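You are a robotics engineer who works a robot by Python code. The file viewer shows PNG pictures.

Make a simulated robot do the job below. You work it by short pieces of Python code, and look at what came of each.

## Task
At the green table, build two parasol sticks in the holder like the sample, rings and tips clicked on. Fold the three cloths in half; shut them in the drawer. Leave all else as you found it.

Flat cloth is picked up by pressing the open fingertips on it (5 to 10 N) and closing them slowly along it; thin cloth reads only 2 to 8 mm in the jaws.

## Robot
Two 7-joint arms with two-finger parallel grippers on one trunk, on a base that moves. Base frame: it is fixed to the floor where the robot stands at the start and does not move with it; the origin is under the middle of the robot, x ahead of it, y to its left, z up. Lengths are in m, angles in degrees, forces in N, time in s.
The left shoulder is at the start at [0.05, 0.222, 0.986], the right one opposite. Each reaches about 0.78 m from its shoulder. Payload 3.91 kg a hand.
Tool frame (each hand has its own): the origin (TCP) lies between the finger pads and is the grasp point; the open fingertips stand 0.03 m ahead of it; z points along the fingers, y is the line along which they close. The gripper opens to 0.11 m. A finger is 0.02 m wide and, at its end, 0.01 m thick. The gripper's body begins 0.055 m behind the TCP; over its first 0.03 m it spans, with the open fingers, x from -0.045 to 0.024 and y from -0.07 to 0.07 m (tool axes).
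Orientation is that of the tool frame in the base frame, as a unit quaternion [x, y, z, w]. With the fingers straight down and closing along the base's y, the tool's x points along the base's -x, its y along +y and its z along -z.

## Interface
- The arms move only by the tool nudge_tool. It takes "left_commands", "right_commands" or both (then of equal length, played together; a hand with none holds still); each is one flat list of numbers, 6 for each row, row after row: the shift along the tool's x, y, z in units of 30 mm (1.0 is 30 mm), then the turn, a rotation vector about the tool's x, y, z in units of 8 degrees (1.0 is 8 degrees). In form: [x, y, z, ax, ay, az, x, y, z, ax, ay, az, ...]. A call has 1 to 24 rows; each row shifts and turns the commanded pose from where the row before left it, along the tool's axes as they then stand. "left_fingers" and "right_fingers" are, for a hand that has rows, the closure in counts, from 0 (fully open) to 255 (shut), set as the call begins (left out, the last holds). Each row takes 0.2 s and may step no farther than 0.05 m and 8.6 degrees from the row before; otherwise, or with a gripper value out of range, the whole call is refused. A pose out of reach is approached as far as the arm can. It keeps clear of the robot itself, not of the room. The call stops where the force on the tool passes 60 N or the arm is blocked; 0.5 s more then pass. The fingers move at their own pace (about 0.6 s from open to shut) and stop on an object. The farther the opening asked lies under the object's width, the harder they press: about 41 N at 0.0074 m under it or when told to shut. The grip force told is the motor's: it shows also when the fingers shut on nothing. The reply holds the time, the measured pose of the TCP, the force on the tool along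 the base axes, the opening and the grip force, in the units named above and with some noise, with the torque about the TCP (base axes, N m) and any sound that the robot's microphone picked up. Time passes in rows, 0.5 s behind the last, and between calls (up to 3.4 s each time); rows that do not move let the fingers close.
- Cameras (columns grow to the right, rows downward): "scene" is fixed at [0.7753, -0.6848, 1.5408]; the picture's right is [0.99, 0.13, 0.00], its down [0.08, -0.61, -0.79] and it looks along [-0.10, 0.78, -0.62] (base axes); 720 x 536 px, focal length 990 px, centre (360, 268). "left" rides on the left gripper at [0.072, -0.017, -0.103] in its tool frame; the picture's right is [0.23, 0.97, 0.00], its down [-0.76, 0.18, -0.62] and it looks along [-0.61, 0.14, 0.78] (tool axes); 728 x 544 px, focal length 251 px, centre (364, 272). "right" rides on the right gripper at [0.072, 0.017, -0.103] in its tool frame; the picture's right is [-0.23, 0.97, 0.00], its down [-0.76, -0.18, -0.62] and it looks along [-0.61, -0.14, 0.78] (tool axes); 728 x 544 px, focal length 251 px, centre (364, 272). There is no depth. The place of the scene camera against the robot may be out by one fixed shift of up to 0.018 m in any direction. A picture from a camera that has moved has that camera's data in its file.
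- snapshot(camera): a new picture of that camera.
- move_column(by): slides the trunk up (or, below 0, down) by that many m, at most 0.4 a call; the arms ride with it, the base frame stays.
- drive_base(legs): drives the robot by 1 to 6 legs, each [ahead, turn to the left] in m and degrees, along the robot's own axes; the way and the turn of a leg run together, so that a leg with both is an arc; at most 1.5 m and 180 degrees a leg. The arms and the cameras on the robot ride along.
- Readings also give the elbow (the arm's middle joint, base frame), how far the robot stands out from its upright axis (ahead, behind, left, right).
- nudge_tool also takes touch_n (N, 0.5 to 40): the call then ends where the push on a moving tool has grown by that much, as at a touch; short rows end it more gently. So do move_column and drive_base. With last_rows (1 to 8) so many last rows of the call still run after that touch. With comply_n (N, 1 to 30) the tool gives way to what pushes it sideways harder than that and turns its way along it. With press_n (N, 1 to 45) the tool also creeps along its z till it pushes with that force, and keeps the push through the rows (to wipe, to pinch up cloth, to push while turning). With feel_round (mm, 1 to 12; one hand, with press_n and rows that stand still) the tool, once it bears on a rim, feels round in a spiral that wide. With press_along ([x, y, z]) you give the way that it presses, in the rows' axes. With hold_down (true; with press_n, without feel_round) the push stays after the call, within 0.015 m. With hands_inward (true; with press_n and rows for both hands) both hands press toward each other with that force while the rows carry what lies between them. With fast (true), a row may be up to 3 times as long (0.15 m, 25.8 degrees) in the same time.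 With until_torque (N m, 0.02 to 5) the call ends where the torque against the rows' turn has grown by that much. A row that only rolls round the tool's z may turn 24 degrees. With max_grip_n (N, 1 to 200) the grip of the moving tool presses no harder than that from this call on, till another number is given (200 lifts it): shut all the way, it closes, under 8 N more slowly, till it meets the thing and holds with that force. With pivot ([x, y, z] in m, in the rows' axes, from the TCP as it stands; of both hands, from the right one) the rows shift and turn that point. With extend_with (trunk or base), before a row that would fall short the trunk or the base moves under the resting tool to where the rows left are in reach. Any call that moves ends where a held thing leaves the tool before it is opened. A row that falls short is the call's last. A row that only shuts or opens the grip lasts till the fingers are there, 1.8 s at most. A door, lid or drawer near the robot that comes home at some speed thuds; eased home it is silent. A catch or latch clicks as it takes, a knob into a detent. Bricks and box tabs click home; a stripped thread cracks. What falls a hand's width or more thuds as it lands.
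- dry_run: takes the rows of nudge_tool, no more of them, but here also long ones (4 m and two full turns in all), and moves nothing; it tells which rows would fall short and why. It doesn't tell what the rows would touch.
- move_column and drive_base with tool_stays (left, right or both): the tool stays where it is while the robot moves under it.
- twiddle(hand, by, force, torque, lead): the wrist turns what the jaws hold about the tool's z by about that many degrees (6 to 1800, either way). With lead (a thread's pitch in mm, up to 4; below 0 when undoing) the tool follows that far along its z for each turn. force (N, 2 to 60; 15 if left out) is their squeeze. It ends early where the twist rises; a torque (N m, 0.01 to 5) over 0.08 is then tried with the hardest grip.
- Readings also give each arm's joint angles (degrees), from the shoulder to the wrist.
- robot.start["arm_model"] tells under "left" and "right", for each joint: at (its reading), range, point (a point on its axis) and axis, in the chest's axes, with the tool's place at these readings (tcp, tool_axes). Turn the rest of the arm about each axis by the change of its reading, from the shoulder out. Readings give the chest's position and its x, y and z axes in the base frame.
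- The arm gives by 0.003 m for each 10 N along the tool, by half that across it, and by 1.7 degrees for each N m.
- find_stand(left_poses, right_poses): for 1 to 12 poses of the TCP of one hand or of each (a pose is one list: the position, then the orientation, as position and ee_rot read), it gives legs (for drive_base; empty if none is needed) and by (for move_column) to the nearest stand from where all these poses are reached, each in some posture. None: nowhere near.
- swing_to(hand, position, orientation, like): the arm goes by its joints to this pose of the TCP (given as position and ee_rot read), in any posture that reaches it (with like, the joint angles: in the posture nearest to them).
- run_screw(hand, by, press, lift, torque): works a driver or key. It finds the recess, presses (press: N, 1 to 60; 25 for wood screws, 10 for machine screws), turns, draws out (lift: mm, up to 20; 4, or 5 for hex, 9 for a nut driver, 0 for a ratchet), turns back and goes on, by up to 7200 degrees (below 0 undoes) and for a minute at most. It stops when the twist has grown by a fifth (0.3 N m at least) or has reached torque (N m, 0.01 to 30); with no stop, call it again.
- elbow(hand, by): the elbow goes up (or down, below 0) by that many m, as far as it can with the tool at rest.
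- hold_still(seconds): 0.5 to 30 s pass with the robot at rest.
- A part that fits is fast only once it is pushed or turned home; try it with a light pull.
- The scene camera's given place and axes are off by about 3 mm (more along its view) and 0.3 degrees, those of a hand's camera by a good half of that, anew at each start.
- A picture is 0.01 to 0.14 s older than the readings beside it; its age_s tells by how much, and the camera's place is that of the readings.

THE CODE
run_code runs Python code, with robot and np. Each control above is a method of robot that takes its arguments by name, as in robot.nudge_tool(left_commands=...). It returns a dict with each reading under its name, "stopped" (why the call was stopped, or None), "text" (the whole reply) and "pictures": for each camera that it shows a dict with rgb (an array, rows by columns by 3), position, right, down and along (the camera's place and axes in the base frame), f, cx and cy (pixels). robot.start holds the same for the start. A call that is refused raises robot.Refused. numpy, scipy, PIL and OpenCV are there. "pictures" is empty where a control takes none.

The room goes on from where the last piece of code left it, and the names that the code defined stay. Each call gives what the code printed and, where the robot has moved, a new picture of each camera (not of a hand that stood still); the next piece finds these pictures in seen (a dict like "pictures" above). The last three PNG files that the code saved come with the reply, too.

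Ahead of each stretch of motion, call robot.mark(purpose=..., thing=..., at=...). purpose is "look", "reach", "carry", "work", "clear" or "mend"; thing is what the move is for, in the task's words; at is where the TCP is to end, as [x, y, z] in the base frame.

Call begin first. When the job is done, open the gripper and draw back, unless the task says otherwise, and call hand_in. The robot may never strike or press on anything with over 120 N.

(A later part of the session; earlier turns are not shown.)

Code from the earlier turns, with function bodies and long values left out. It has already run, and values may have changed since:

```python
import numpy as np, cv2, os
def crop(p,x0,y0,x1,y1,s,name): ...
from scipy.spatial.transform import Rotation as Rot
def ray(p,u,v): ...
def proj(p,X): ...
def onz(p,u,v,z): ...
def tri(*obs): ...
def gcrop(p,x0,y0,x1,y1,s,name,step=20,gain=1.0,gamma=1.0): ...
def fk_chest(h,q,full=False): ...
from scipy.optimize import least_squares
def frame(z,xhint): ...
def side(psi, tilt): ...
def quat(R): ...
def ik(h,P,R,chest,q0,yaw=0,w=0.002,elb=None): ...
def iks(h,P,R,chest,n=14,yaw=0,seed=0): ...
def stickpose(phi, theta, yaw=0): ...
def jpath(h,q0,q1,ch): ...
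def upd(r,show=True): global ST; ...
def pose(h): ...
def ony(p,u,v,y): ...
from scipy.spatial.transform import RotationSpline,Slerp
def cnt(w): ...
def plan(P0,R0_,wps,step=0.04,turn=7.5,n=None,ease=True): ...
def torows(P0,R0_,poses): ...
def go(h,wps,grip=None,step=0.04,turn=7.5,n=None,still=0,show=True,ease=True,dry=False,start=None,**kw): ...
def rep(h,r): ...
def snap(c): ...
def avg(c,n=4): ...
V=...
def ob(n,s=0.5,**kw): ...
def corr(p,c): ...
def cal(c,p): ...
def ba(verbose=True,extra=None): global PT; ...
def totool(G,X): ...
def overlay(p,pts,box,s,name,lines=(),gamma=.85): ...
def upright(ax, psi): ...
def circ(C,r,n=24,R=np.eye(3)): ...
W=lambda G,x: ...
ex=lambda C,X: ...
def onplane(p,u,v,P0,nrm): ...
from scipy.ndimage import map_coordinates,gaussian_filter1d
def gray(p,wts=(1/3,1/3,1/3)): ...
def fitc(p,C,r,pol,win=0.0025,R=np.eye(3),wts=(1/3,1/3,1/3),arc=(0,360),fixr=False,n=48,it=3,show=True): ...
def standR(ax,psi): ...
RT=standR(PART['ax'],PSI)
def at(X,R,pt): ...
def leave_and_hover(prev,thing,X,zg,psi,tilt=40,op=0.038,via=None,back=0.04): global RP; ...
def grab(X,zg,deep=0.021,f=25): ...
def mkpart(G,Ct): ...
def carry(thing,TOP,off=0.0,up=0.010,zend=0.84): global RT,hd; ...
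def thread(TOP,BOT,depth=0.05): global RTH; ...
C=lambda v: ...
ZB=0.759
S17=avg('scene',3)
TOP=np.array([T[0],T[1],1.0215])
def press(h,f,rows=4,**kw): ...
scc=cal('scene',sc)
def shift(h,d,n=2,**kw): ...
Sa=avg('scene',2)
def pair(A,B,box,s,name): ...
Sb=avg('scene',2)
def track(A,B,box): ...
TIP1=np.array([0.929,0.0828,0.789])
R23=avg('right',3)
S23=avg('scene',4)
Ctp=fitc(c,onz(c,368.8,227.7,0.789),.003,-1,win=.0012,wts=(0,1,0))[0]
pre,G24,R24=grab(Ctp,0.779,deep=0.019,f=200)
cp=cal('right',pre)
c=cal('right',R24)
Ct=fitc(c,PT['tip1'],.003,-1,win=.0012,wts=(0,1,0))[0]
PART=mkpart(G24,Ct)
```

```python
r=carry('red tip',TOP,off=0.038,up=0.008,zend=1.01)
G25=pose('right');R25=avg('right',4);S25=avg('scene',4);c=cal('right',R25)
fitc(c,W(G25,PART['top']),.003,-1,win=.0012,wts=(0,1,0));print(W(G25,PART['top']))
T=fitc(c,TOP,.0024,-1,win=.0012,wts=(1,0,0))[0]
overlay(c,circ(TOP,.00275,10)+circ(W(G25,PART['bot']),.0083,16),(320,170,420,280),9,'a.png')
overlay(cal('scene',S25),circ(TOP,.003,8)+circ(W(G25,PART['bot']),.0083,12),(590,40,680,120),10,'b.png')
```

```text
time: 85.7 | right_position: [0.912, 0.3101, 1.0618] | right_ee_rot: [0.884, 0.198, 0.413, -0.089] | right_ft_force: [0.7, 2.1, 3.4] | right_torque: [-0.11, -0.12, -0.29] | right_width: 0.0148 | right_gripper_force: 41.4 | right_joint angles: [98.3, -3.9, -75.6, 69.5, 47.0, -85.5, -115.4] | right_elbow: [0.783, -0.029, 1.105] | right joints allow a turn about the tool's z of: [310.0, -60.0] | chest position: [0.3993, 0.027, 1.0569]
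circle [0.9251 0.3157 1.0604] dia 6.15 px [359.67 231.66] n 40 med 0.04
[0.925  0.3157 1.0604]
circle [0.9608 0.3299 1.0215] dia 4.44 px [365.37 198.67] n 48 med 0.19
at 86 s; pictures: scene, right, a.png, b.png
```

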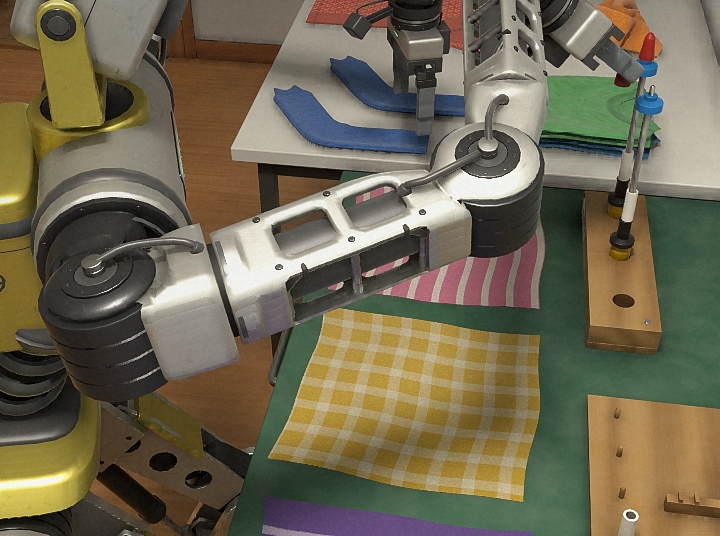

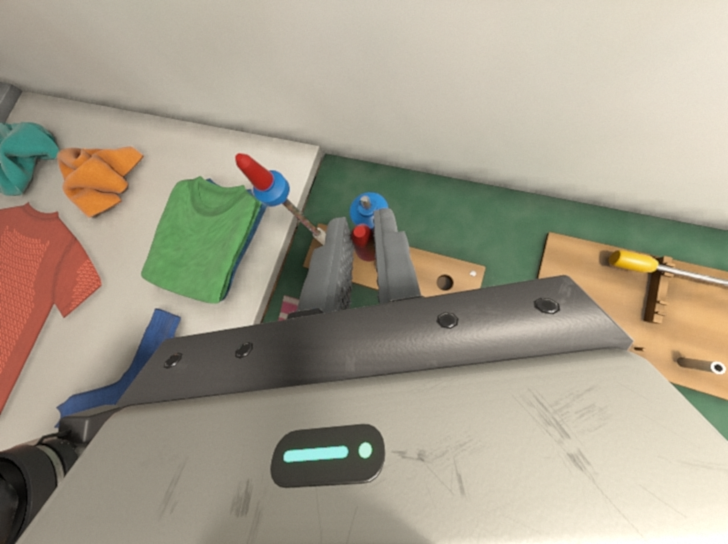

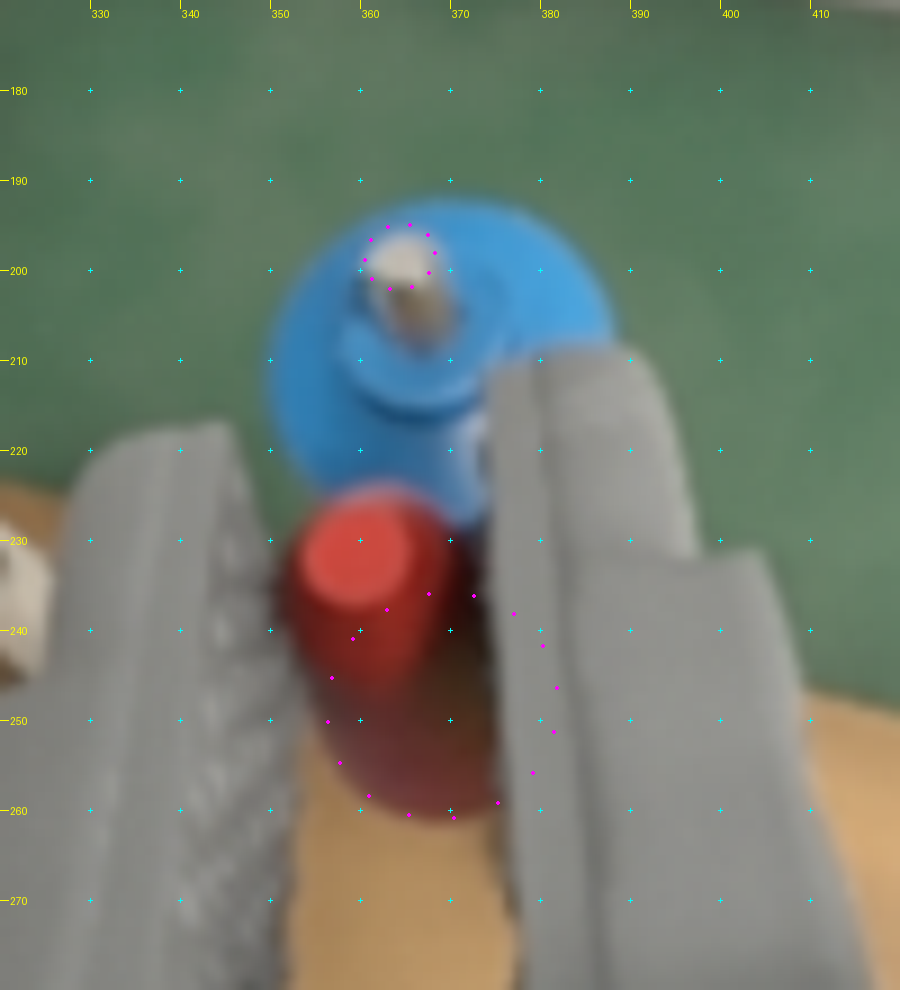

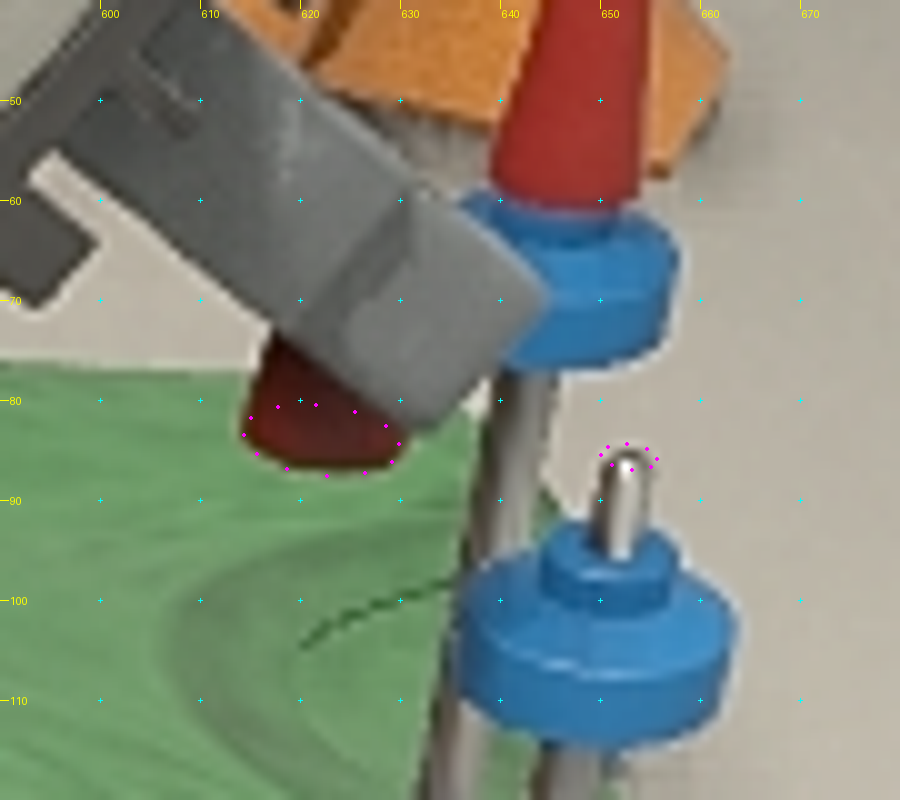

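```python
T=onz(c,364.7,198.7,1.0215);print(T)
TOP=np.array([T[0],T[1],1.0215])
go('right',[(at(TOP+[0,0,0.006],RT,PART['bot']),RT)],step=0.02,show=False)
print(W(pose('right'),PART['bot']))
r=go('right',[(at(TOP+[0,0,0.003],RT,PART['bot']),RT),(at(TOP+[0,0,-0.016],RT,PART['bot']),RT)],step=0.003,touch_n=6,ease=False)
G26=pose('right');print(W(G26,PART['bot']))
gcrop(avg('right',2),320,170,420,280,8,'a.png',step=10)
gcrop(avg('scene',2),610,50,690,130,10,'b.png',step=10)
```

```text
[0.9606 0.3304 1.0215]
[0.9615 0.3297 1.0273]
time: 88.5 | right_position: [0.9473, 0.3252, 1.05] | right_ee_rot: [0.887, 0.192, 0.409, -0.091] | right_ft_force: [1.2, 3.0, 1.7] | right_torque: [-0.35, -0.08, -0.24] | right_width: 0.0148 | right_gripper_force: 40.4 | right_joint angles: [97.3, -7.6, -75.8, 57.2, 46.4, -78.9, -120.5] | right_elbow: [0.774, -0.011, 1.099] | right joints allow a turn about the tool's z of: [310.0, -60.0] | chest position: [0.3993, 0.0269, 1.0568] | stopped in row 7 (right hand): the force on the tool changed by as much as was asked; the commanded pose now lies on the row's line, as far along as the tool got
STOPPED stopped in row 7 (right hand): the force on the tool changed by as much as was asked; the commanded pose now lies on the row's line, as far along as the tool got
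[0.9601 0.3307 1.0171]
at 88 s; pictures: scene, right, a.png, b.png
```

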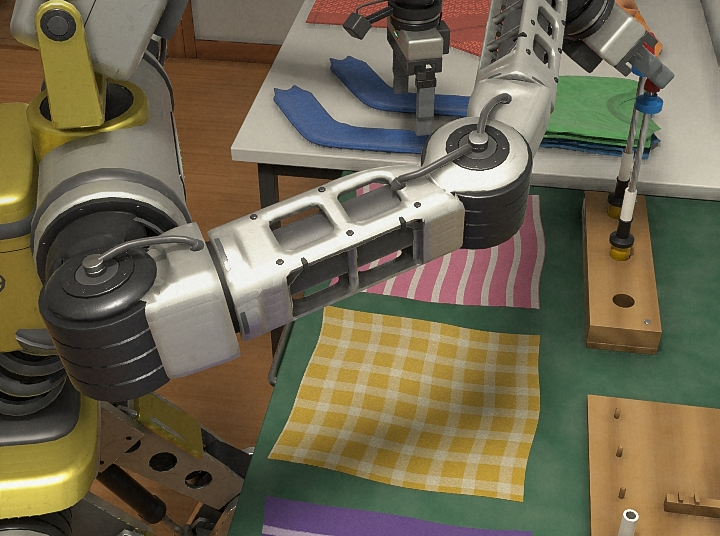

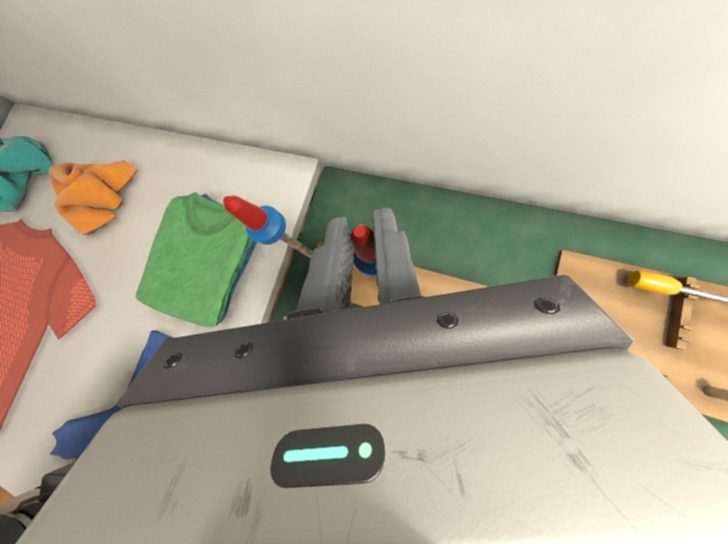

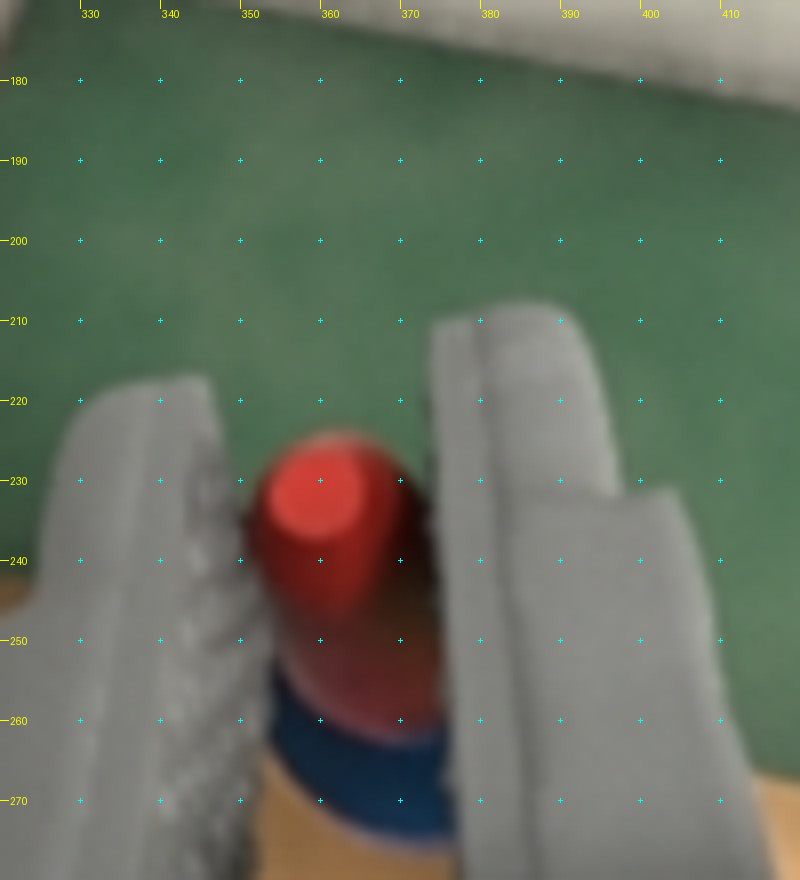

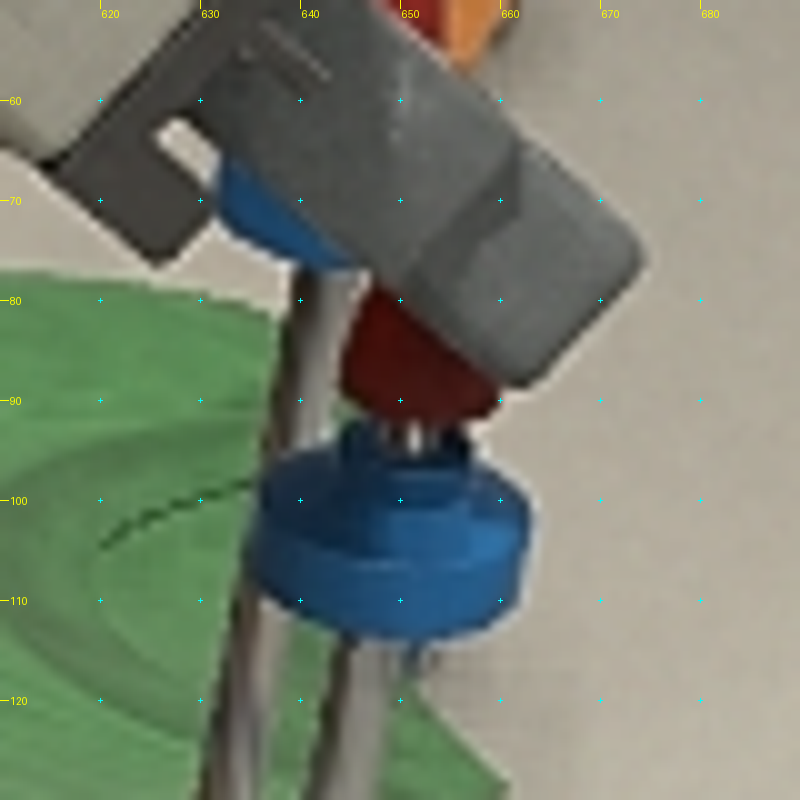

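```python
robot.mark(purpose='work',thing='red tip',at=list(G26[0]-[0,0,.006]))
r=press('right',22,rows=5)
G27=pose('right');print(W(G27,PART['bot']))
gcrop(avg('right',2),320,170,420,280,8,'a.png',step=10)
gcrop(avg('scene',2),610,50,690,130,10,'b.png',step=10)
```

```text
time: 89.7 | right_position: [0.9457, 0.3249, 1.0464] | right_ee_rot: [0.882, 0.193, 0.419, -0.093] | right_ft_force: [0.3, 3.0, 19.2] | right_mean force: [0.85, 2.63, 13.64] | right_torque: [-0.15, -0.37, -0.36] | right_width: 0.0148 | right_gripper_force: 40.9 | right_joint angles: [96.5, -7.0, -76.4, 59.0, 44.8, -78.4, -119.3] | right_elbow: [0.776, -0.014, 1.095] | right joints allow a turn about the tool's z of: [310.0, -60.0] | chest position: [0.3981, 0.0262, 1.057]
[0.9592 0.3307 1.0139]
at 90 s; pictures: scene, right, a.png, b.png
```

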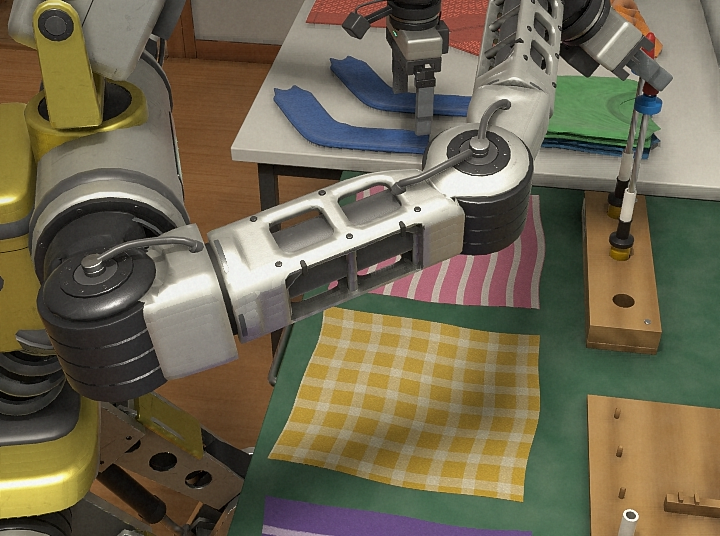

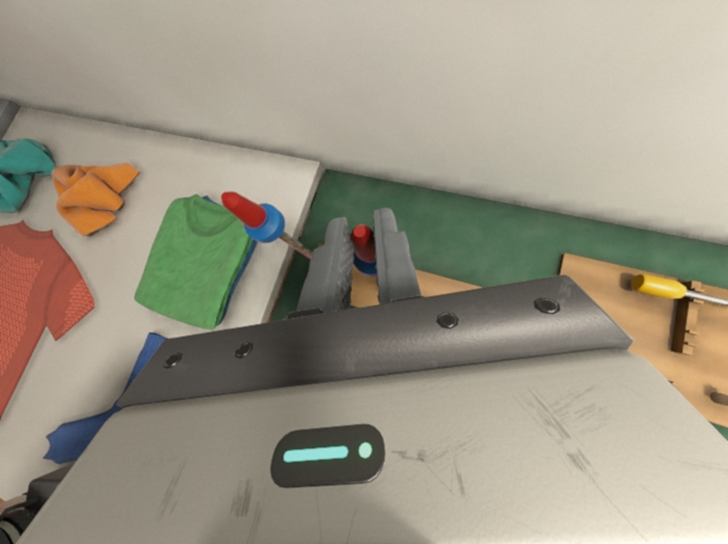

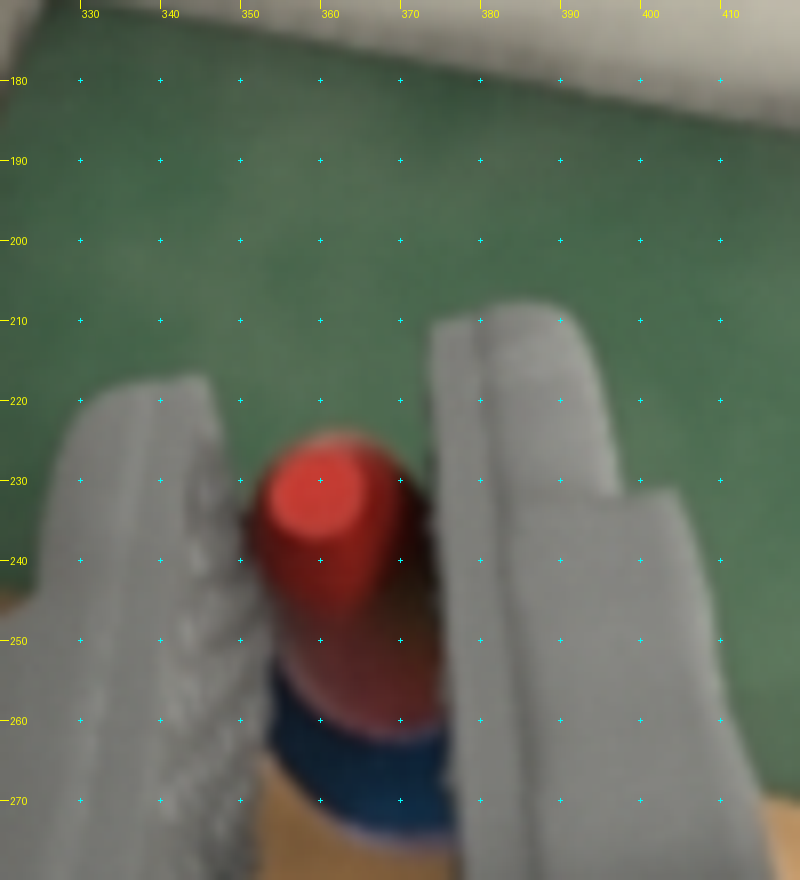

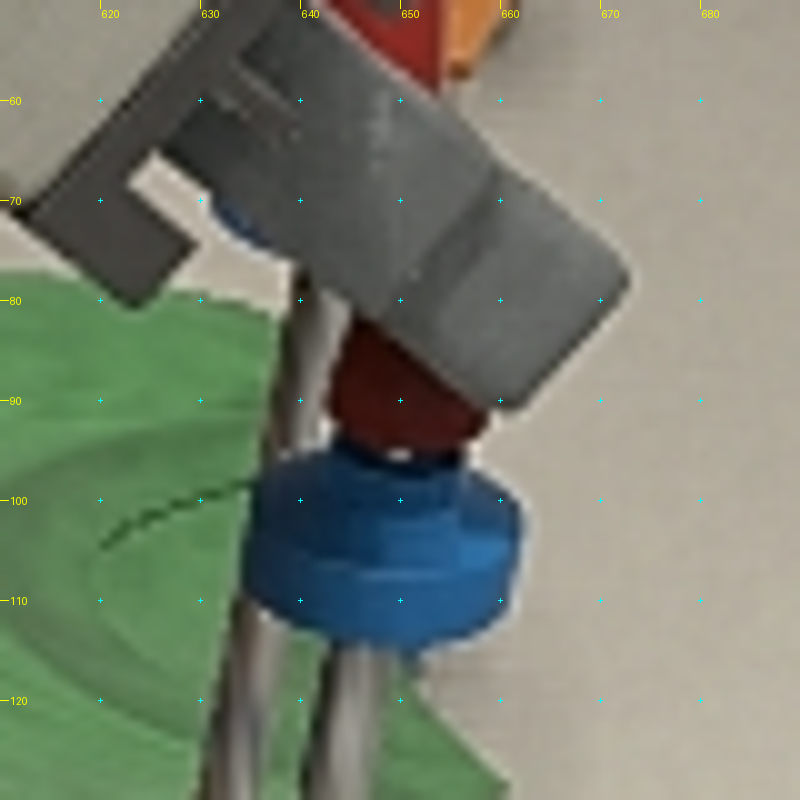

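```python
r=press('right',34,rows=4)
G28=pose('right');print(W(G28,PART['bot']))
gcrop(avg('right',2),320,170,420,280,8,'a.png',step=10)
gcrop(avg('scene',2),610,50,690,130,10,'b.png',step=10)
```

```text
time: 90.7 | right_position: [0.9437, 0.3244, 1.0421] | right_ee_rot: [0.879, 0.192, 0.425, -0.096] | right_ft_force: [1.4, 2.4, 32.0] | right_mean force: [1.75, 2.14, 26.13] | right_torque: [-0.03, -0.16, -0.35] | right_width: 0.0148 | right_gripper_force: 41.0 | right_joint angles: [95.7, -6.4, -76.9, 60.6, 43.7, -78.1, -118.0] | right_elbow: [0.778, -0.016, 1.091] | right joints allow a turn about the tool's z of: [310.0, -60.0] | chest position: [0.3973, 0.0258, 1.0571] | heard: snap
[0.9576 0.3305 1.0098]
at 91 s; pictures: scene, right, a.png, b.png
```

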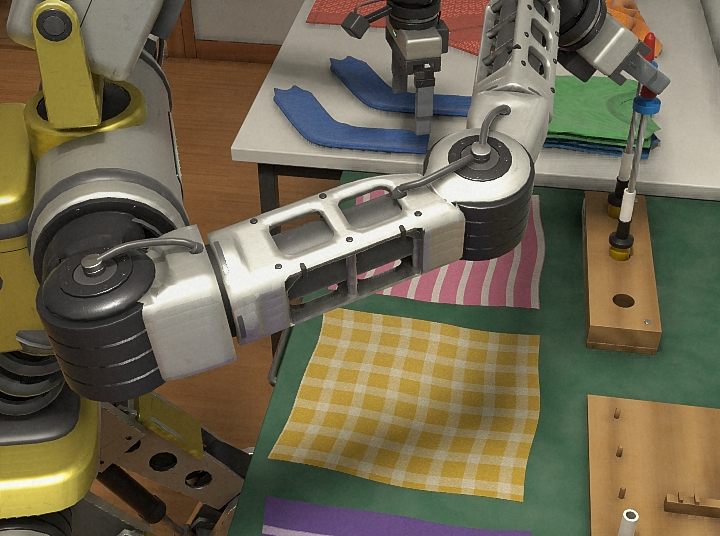

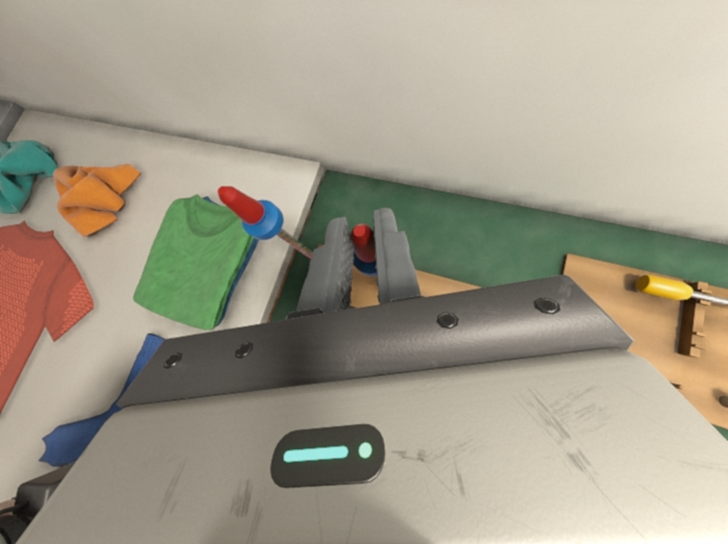

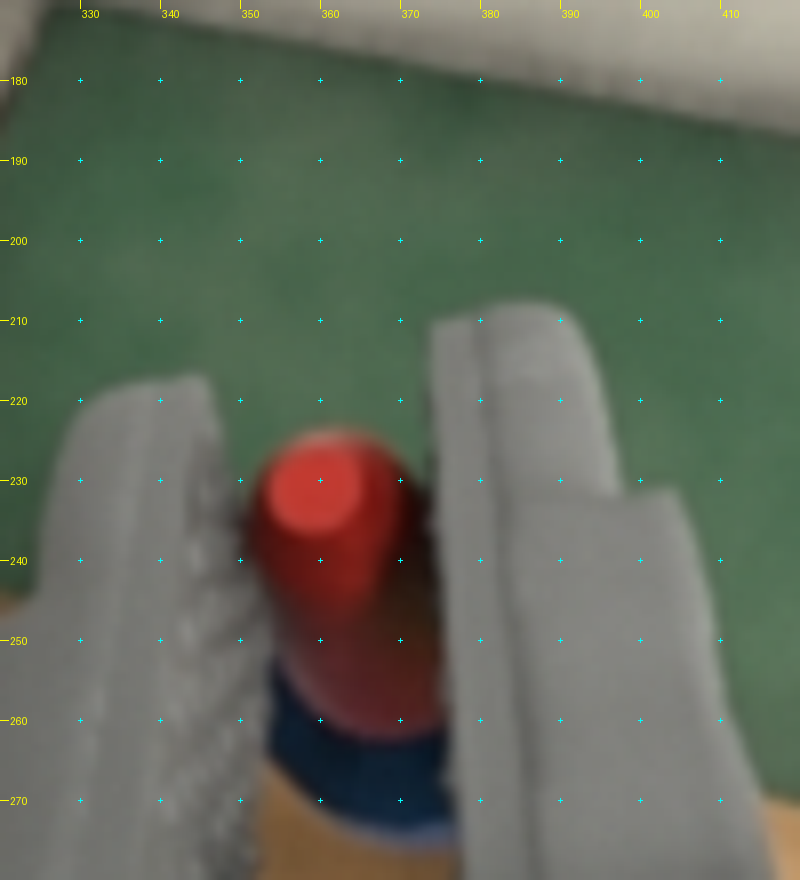

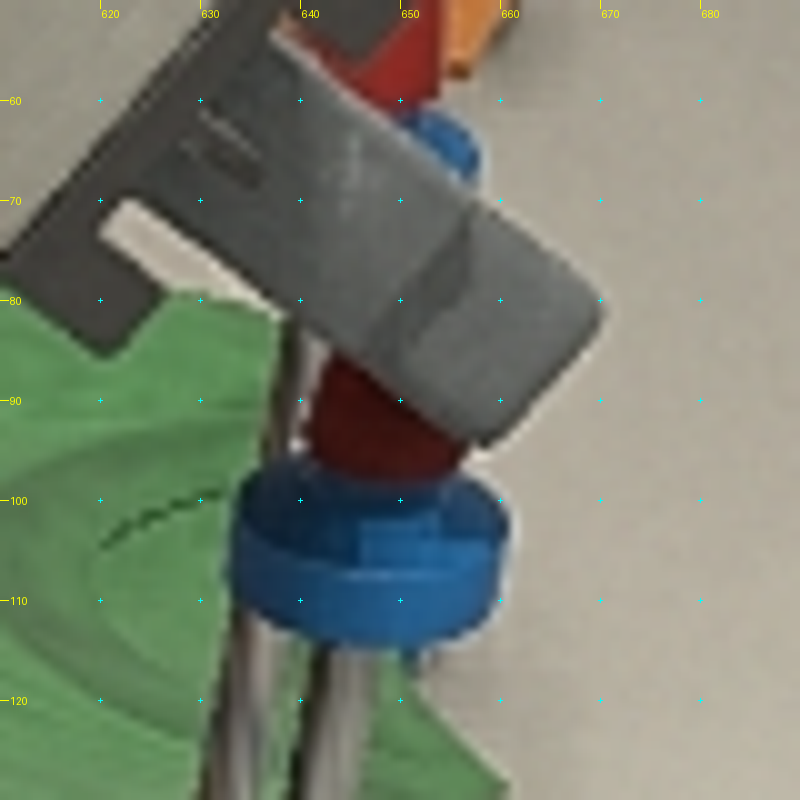

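```python
r=shift('right',[0,0,0.0225],n=4)
print(pose('right')[0]-G28[0])
Sb=avg('scene',2)
print('runner',track(S23,Sb,(608,232,636,252)),'ring',track(S23,Sb,(634,104,664,118)))
pair(S23,Sb,(600,70,675,270),5,'b.png')
```

```text
time: 91.9 | right_position: [0.9474, 0.3256, 1.0461] | right_ee_rot: [0.887, 0.193, 0.41, -0.09] | right_ft_force: [1.5, 3.2, 0.5] | right_torque: [-0.23, -0.11, -0.4] | right_width: 0.0148 | right_gripper_force: 41.3 | right_joint angles: [96.8, -7.7, -75.8, 57.3, 46.0, -78.8, -120.6] | right_elbow: [0.774, -0.011, 1.096] | right joints allow a turn about the tool's z of: [310.0, -60.0] | chest position: [0.3993, 0.0269, 1.0567]
[0.0037 0.0012 0.004 ]
runner [ 0.01 -1.62] ring [ 0.19 -2.04]
at 92 s; pictures: scene, right, b.png
```

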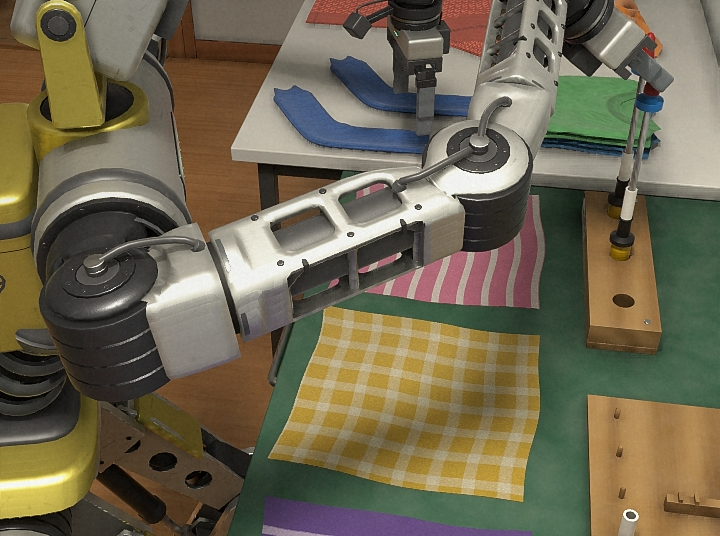

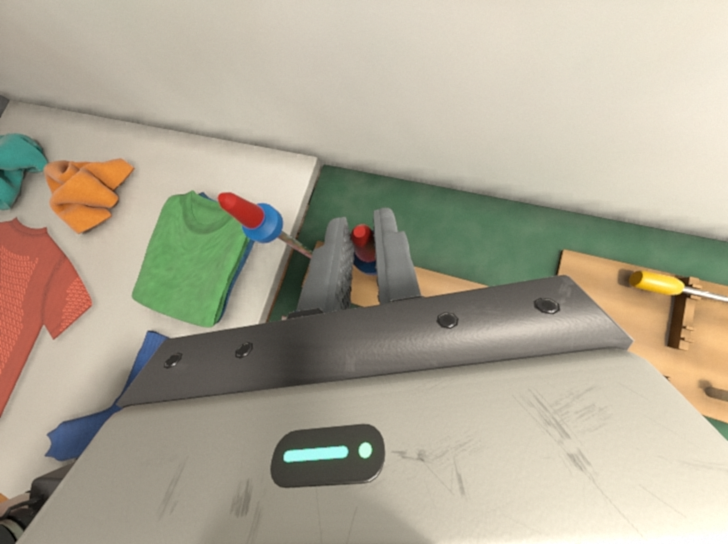

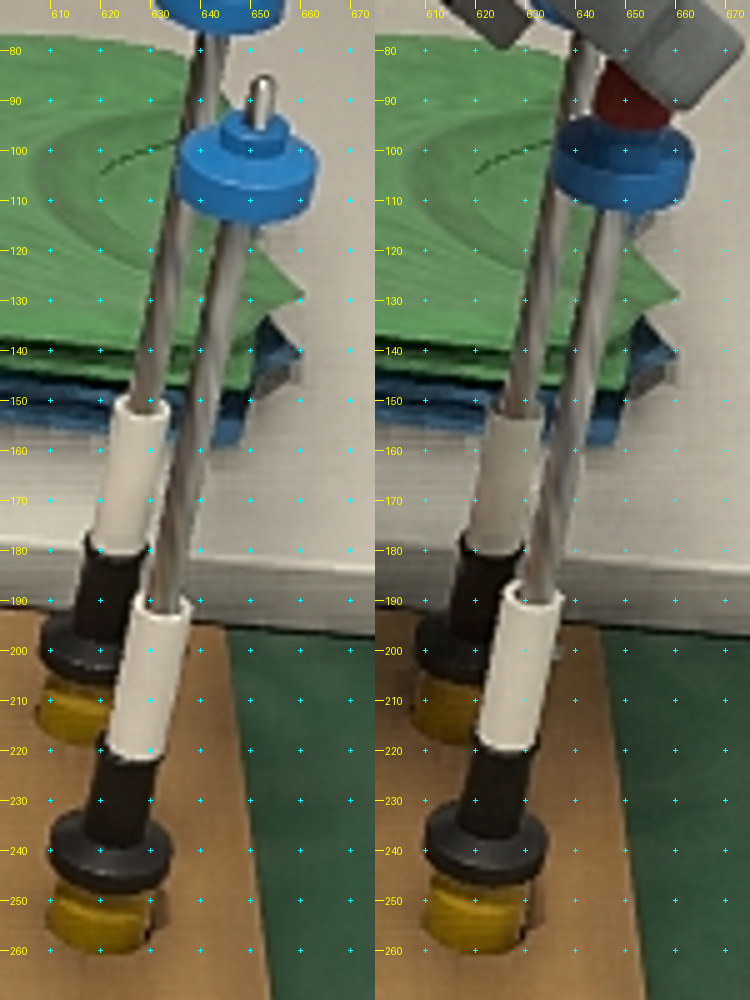

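```python
for v,uv in[('R4',(224.3,58.5)),('R2',(359.5,71)),('R2',(383.5,220)),('R9',(497,169)),('R14',(342,114.5)),('R14',(576,58.5)),('R23',(495,62.5)),('R17',(245,48)),('R17',(421,97))]:
    print(v,onz(C(v),*uv,0.778))
shift('right',[0,0,-0.003],n=1)
p0,R_=pose('right')
robot.mark(purpose='clear',thing='red tip',at=list(p0-R_[:,2]*0.04))
go('right',[(p0,None)],grip=cnt(0.034),n=1,show=False)
RB=stickpose(12,10,-2.0);gB=np.array([1.0535,-0.114,0.778])
robot.mark(purpose='reach',thing='second parasol stick',at=list(gB-RB[:,2]*0.022))
p1=p0-R_[:,2]*0.04
Rm=Slerp([0,1],Rot.from_matrix([R_,RB]))(0.35).as_matrix()
wps=[(p1,None),([0.92,0.17,1.02],Rm),(gB-RB[:,2]*0.072,RB)]
o=go('right',wps,dry=True)
if 'every row' in o['text']:
    r=go('right',wps)
    R29=avg('right',3);S29=avg('scene',3);c=cal('right',R29)
    overlay(c,[gB+np.array([0.035,1,0])*t+[dx,0,0] for t in np.linspace(-.1,.09,20) for dx in(-.00375,.00375)],(270,0,450,320),3.5,'a.png')
    gcrop(S29,600,20,690,270,4.5,'b.png',step=10)
```

```text
R4 [ 1.05   -0.2073  0.778 ]
R2 [ 1.0493 -0.2068  0.778 ]
R2 [ 1.0574 -0.0222  0.778 ]
R9 [ 1.0572 -0.0249  0.778 ]
R14 [ 1.0587 -0.0208  0.778 ]
R14 [ 1.0511 -0.2103  0.778 ]
R23 [ 1.0576 -0.0241  0.778 ]
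R17 [ 1.055  -0.0202  0.778 ]
R17 [ 1.0517 -0.2067  0.778 ]
time: 92.4 | right_position: [0.9476, 0.3258, 1.0432] | right_ee_rot: [0.887, 0.193, 0.409, -0.09] | right_ft_force: [1.1, 2.6, 1.2] | right_torque: [-0.22, -0.03, -0.46] | right_width: 0.0148 | right_gripper_force: 40.7 | right_joint angles: [96.5, -7.6, -76.0, 57.4, 45.8, -78.7, -120.3] | right_elbow: [0.775, -0.011, 1.095] | right joints allow a turn about the tool's z of: [310.0, -60.0] | chest position: [0.3994, 0.027, 1.0569]
19 rows every row is in reach
time: 97.2 | right_position: [1.0394, -0.1257, 0.8467] | right_ee_rot: [-0.697, 0.704, -0.014, 0.135] | right_ft_force: [1.1, 0.6, 0.2] | right_torque: [-0.04, 0.21, 0.16] | right_width: 0.0335 | right_gripper_force: 0.1 | right_joint angles: [63.5, 53.2, -53.6, 78.6, 71.7, -85.1, -50.9] | right_elbow: [0.766, -0.32, 0.982] | right joints allow a turn about the tool's z of: [290.0, -120.0] | chest position: [0.3993, 0.0269, 1.0572]
at 97 s; pictures: scene, right, a.png, b.png
```

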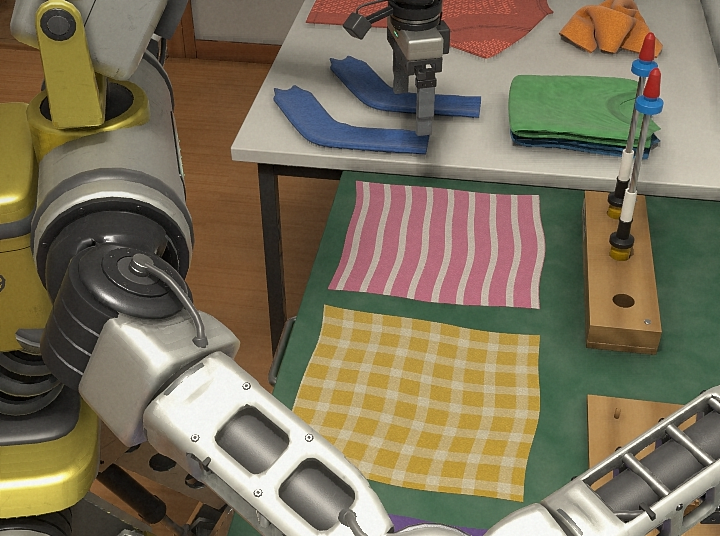

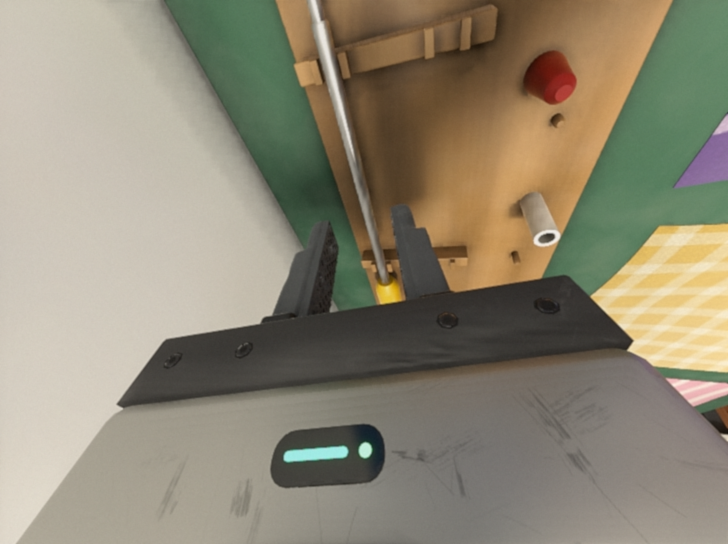

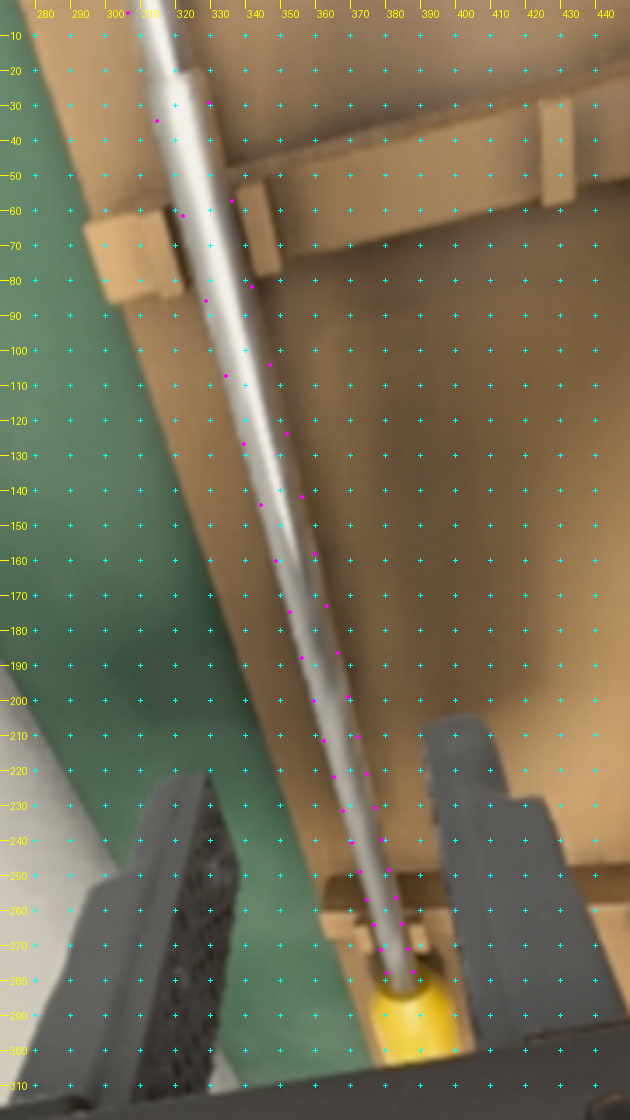

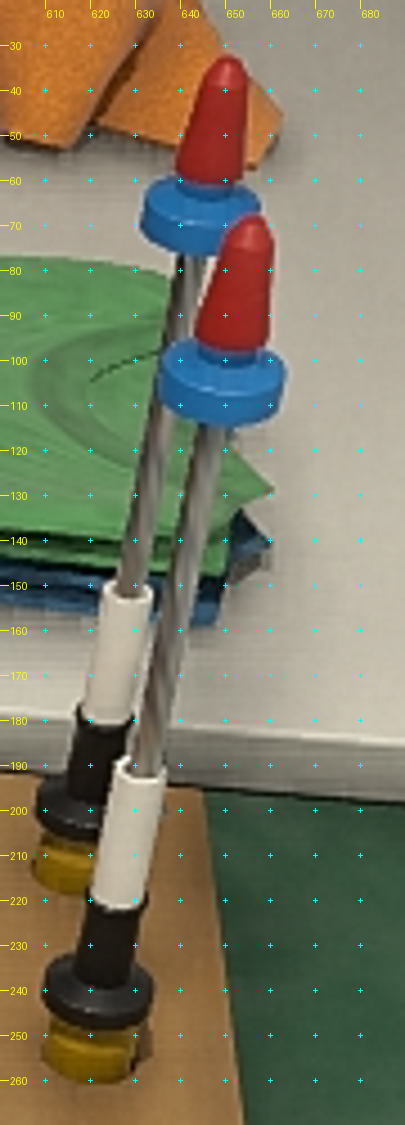

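```python
go('right',[(gB-RB[:,2]*0.0235,RB)],step=0.025,show=False)
r=go('right',[(pose('right')[0],None)],grip=255,n=1,still=2)
GB=pose('right')
a=totool(GB,[1.0568,-0.0225,0.778]);b=totool(GB,[1.0493,-0.2355,0.778]);print(a,b);a[1]=0;b[1]=0
ax=(b-a)/np.linalg.norm(b-a);hb=a-ax*0.046;RH=upright(ax,25);H1=PT['h1'].copy()
tgt=H1+[0,0,0.013]-RH@hb;print(tgt)
p0,R_=GB
Rm=Slerp([0,1],Rot.from_matrix([R_,RH]))
wps=[(p0+[0,0,0.045],None),([1.035,-0.03,0.92],Rm(0.12).as_matrix()),([0.968,0.165,0.955],Rm(0.62).as_matrix()),(tgt+[0,0,0.018],RH),(tgt,RH)]
PL=plan(*GB,wps)
print(len(PL),'max handle y',max((p_+R_@hb)[1] for p_,R_ in PL),'max tip x',max((p_+R_@b)[0] for p_,R_ in PL))
for p_,R_ in PL:print(p_.round(3),(p_+R_@hb).round(3),(p_+R_@b).round(3))
o=go('right',wps,dry=True)
```

```text
time: 99.4 | right_position: [1.0485, -0.1179, 0.8005] | right_ee_rot: [-0.694, 0.707, -0.015, 0.134] | right_ft_force: [1.0, 2.8, 1.7] | right_mean force: [0.98, 2.74, 1.75] | right_torque: [-0.54, -0.1, -0.05] | right_width: 0.0062 | right_gripper_force: 41.5 | right_joint angles: [60.0, 50.0, -54.9, 73.9, 69.1, -79.5, -52.0] | right_elbow: [0.767, -0.307, 0.965] | right joints allow a turn about the tool's z of: [290.0, -120.0] | chest position: [0.3993, 0.0269, 1.0572]
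[-0.0902 -0.      0.0392] [ 0.1197 -0.0003  0.0025]
[0.9383 0.2312 0.9417]
21 max handle y 0.24871225654232623 max tip x 1.061646600462603
[ 1.048 -0.118  0.822] [1.058 0.023 0.8  ] [ 1.049 -0.235  0.8  ]
[ 1.048 -0.113  0.861] [1.055 0.028 0.836] [ 1.052 -0.231  0.841]
[ 1.044 -0.087  0.889] [1.045 0.053 0.858] [ 1.055 -0.205  0.875]
[ 1.039 -0.053  0.91 ] [1.035 0.085 0.874] [ 1.057 -0.172  0.901]
[ 1.033 -0.021  0.923] [1.022 0.115 0.878] [ 1.059 -0.138  0.921]
[1.026 0.005 0.93 ] [1.008 0.137 0.875] [ 1.061 -0.109  0.938]
[1.019 0.031 0.936] [0.995 0.157 0.871] [ 1.062 -0.079  0.954]
[1.01  0.057 0.941] [0.982 0.176 0.866] [ 1.06  -0.048  0.97 ]
[1.002 0.081 0.945] [0.97  0.193 0.861] [ 1.057 -0.017  0.985]
[0.993 0.104 0.948] [0.96  0.208 0.855] [1.052 0.013 0.999]
[0.985 0.125 0.951] [0.951 0.22  0.848] [1.047 0.042 1.012]
[0.977 0.144 0.953] [0.945 0.229 0.842] [1.04  0.07  1.024]
[0.97  0.16  0.955] [0.94  0.235 0.836] [1.033 0.096 1.035]
[0.964 0.174 0.956] [0.939 0.239 0.831] [1.025 0.121 1.044]
[0.958 0.188 0.957] [0.938 0.243 0.826] [1.016 0.145 1.053]
[0.952 0.201 0.958] [0.938 0.246 0.822] [1.005 0.17  1.061]
[0.947 0.213 0.959] [0.94  0.248 0.82 ] [0.993 0.192 1.067]
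[0.942 0.223 0.959] [0.944 0.249 0.818] [0.981 0.213 1.072]
[0.939 0.229 0.96 ] [0.95  0.246 0.818] [0.97  0.229 1.075]
[0.938 0.231 0.96 ] [0.959 0.241 0.818] [0.959 0.241 1.077]
[0.938 0.231 0.942] [0.959 0.241 0.8  ] [0.959 0.241 1.059]
21 rows every row is in reach
at 99 s; pictures: scene, right
```

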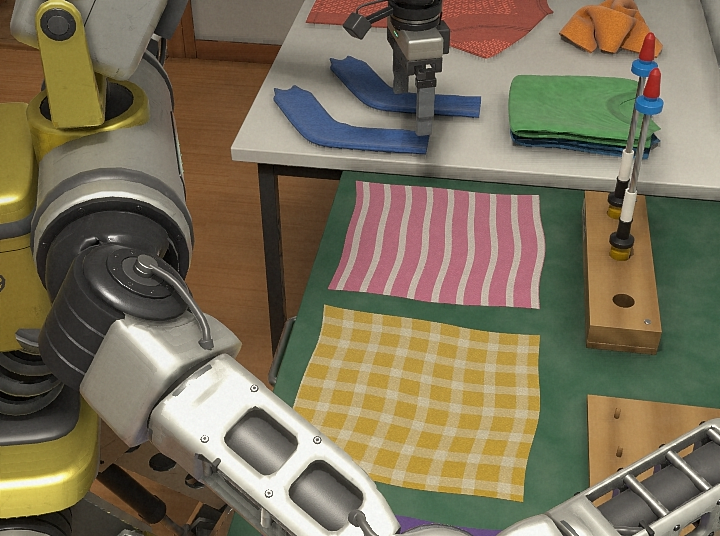

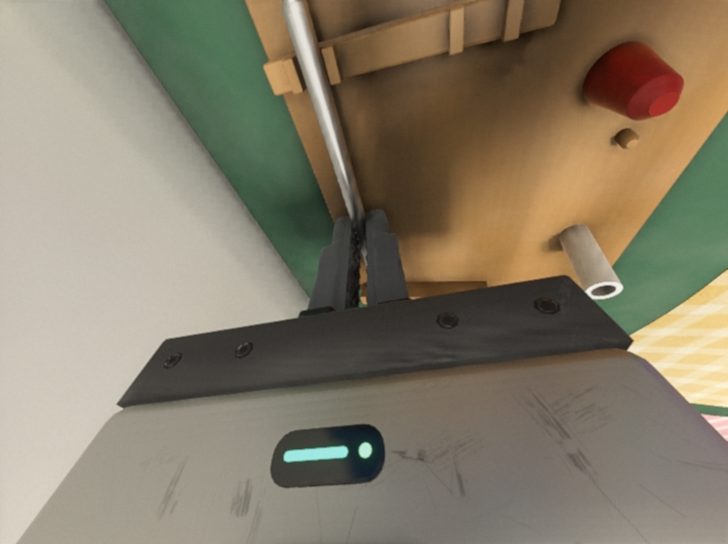

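```python
robot.mark(purpose='carry',thing='second parasol stick',at=list(tgt-[0,0,0.039]))
r=go('right',wps)
G30=pose('right');S30=avg('scene');R30=avg('right',2)
hbw=W(G30,hb);print(hbw,G30[1]@ax)
overlay(cal('scene',S30),circ(hbw,.012)+circ(W(G30,a),.004,10)+circ(H1,.0125),(590,230,670,320),10,'a.png')
overlay(cal('scene',S30),[W(G30,a+(b-a)*t) for t in np.linspace(0,1,22)],(620,70,690,200),7,'b.png')
```

```text
time: 104.1 | right_position: [0.9389, 0.2321, 0.9418] | right_ee_rot: [0.749, 0.164, 0.627, -0.139] | right_ft_force: [1.9, 2.0, 2.2] | right_torque: [-0.14, 0.03, -0.38] | right_width: 0.0062 | right_gripper_force: 41.0 | right_joint angles: [90.1, 15.1, -105.6, 98.9, 4.6, -76.9, -76.3] | right_elbow: [0.817, -0.121, 1.052] | right joints allow a turn about the tool's z of: [250.0, -140.0] | chest position: [0.3993, 0.0269, 1.0571]
[0.9592 0.2419 0.8001] [ 0.0041 -0.0009  1.    ]
at 104 s; pictures: scene, right, a.png, b.png
```

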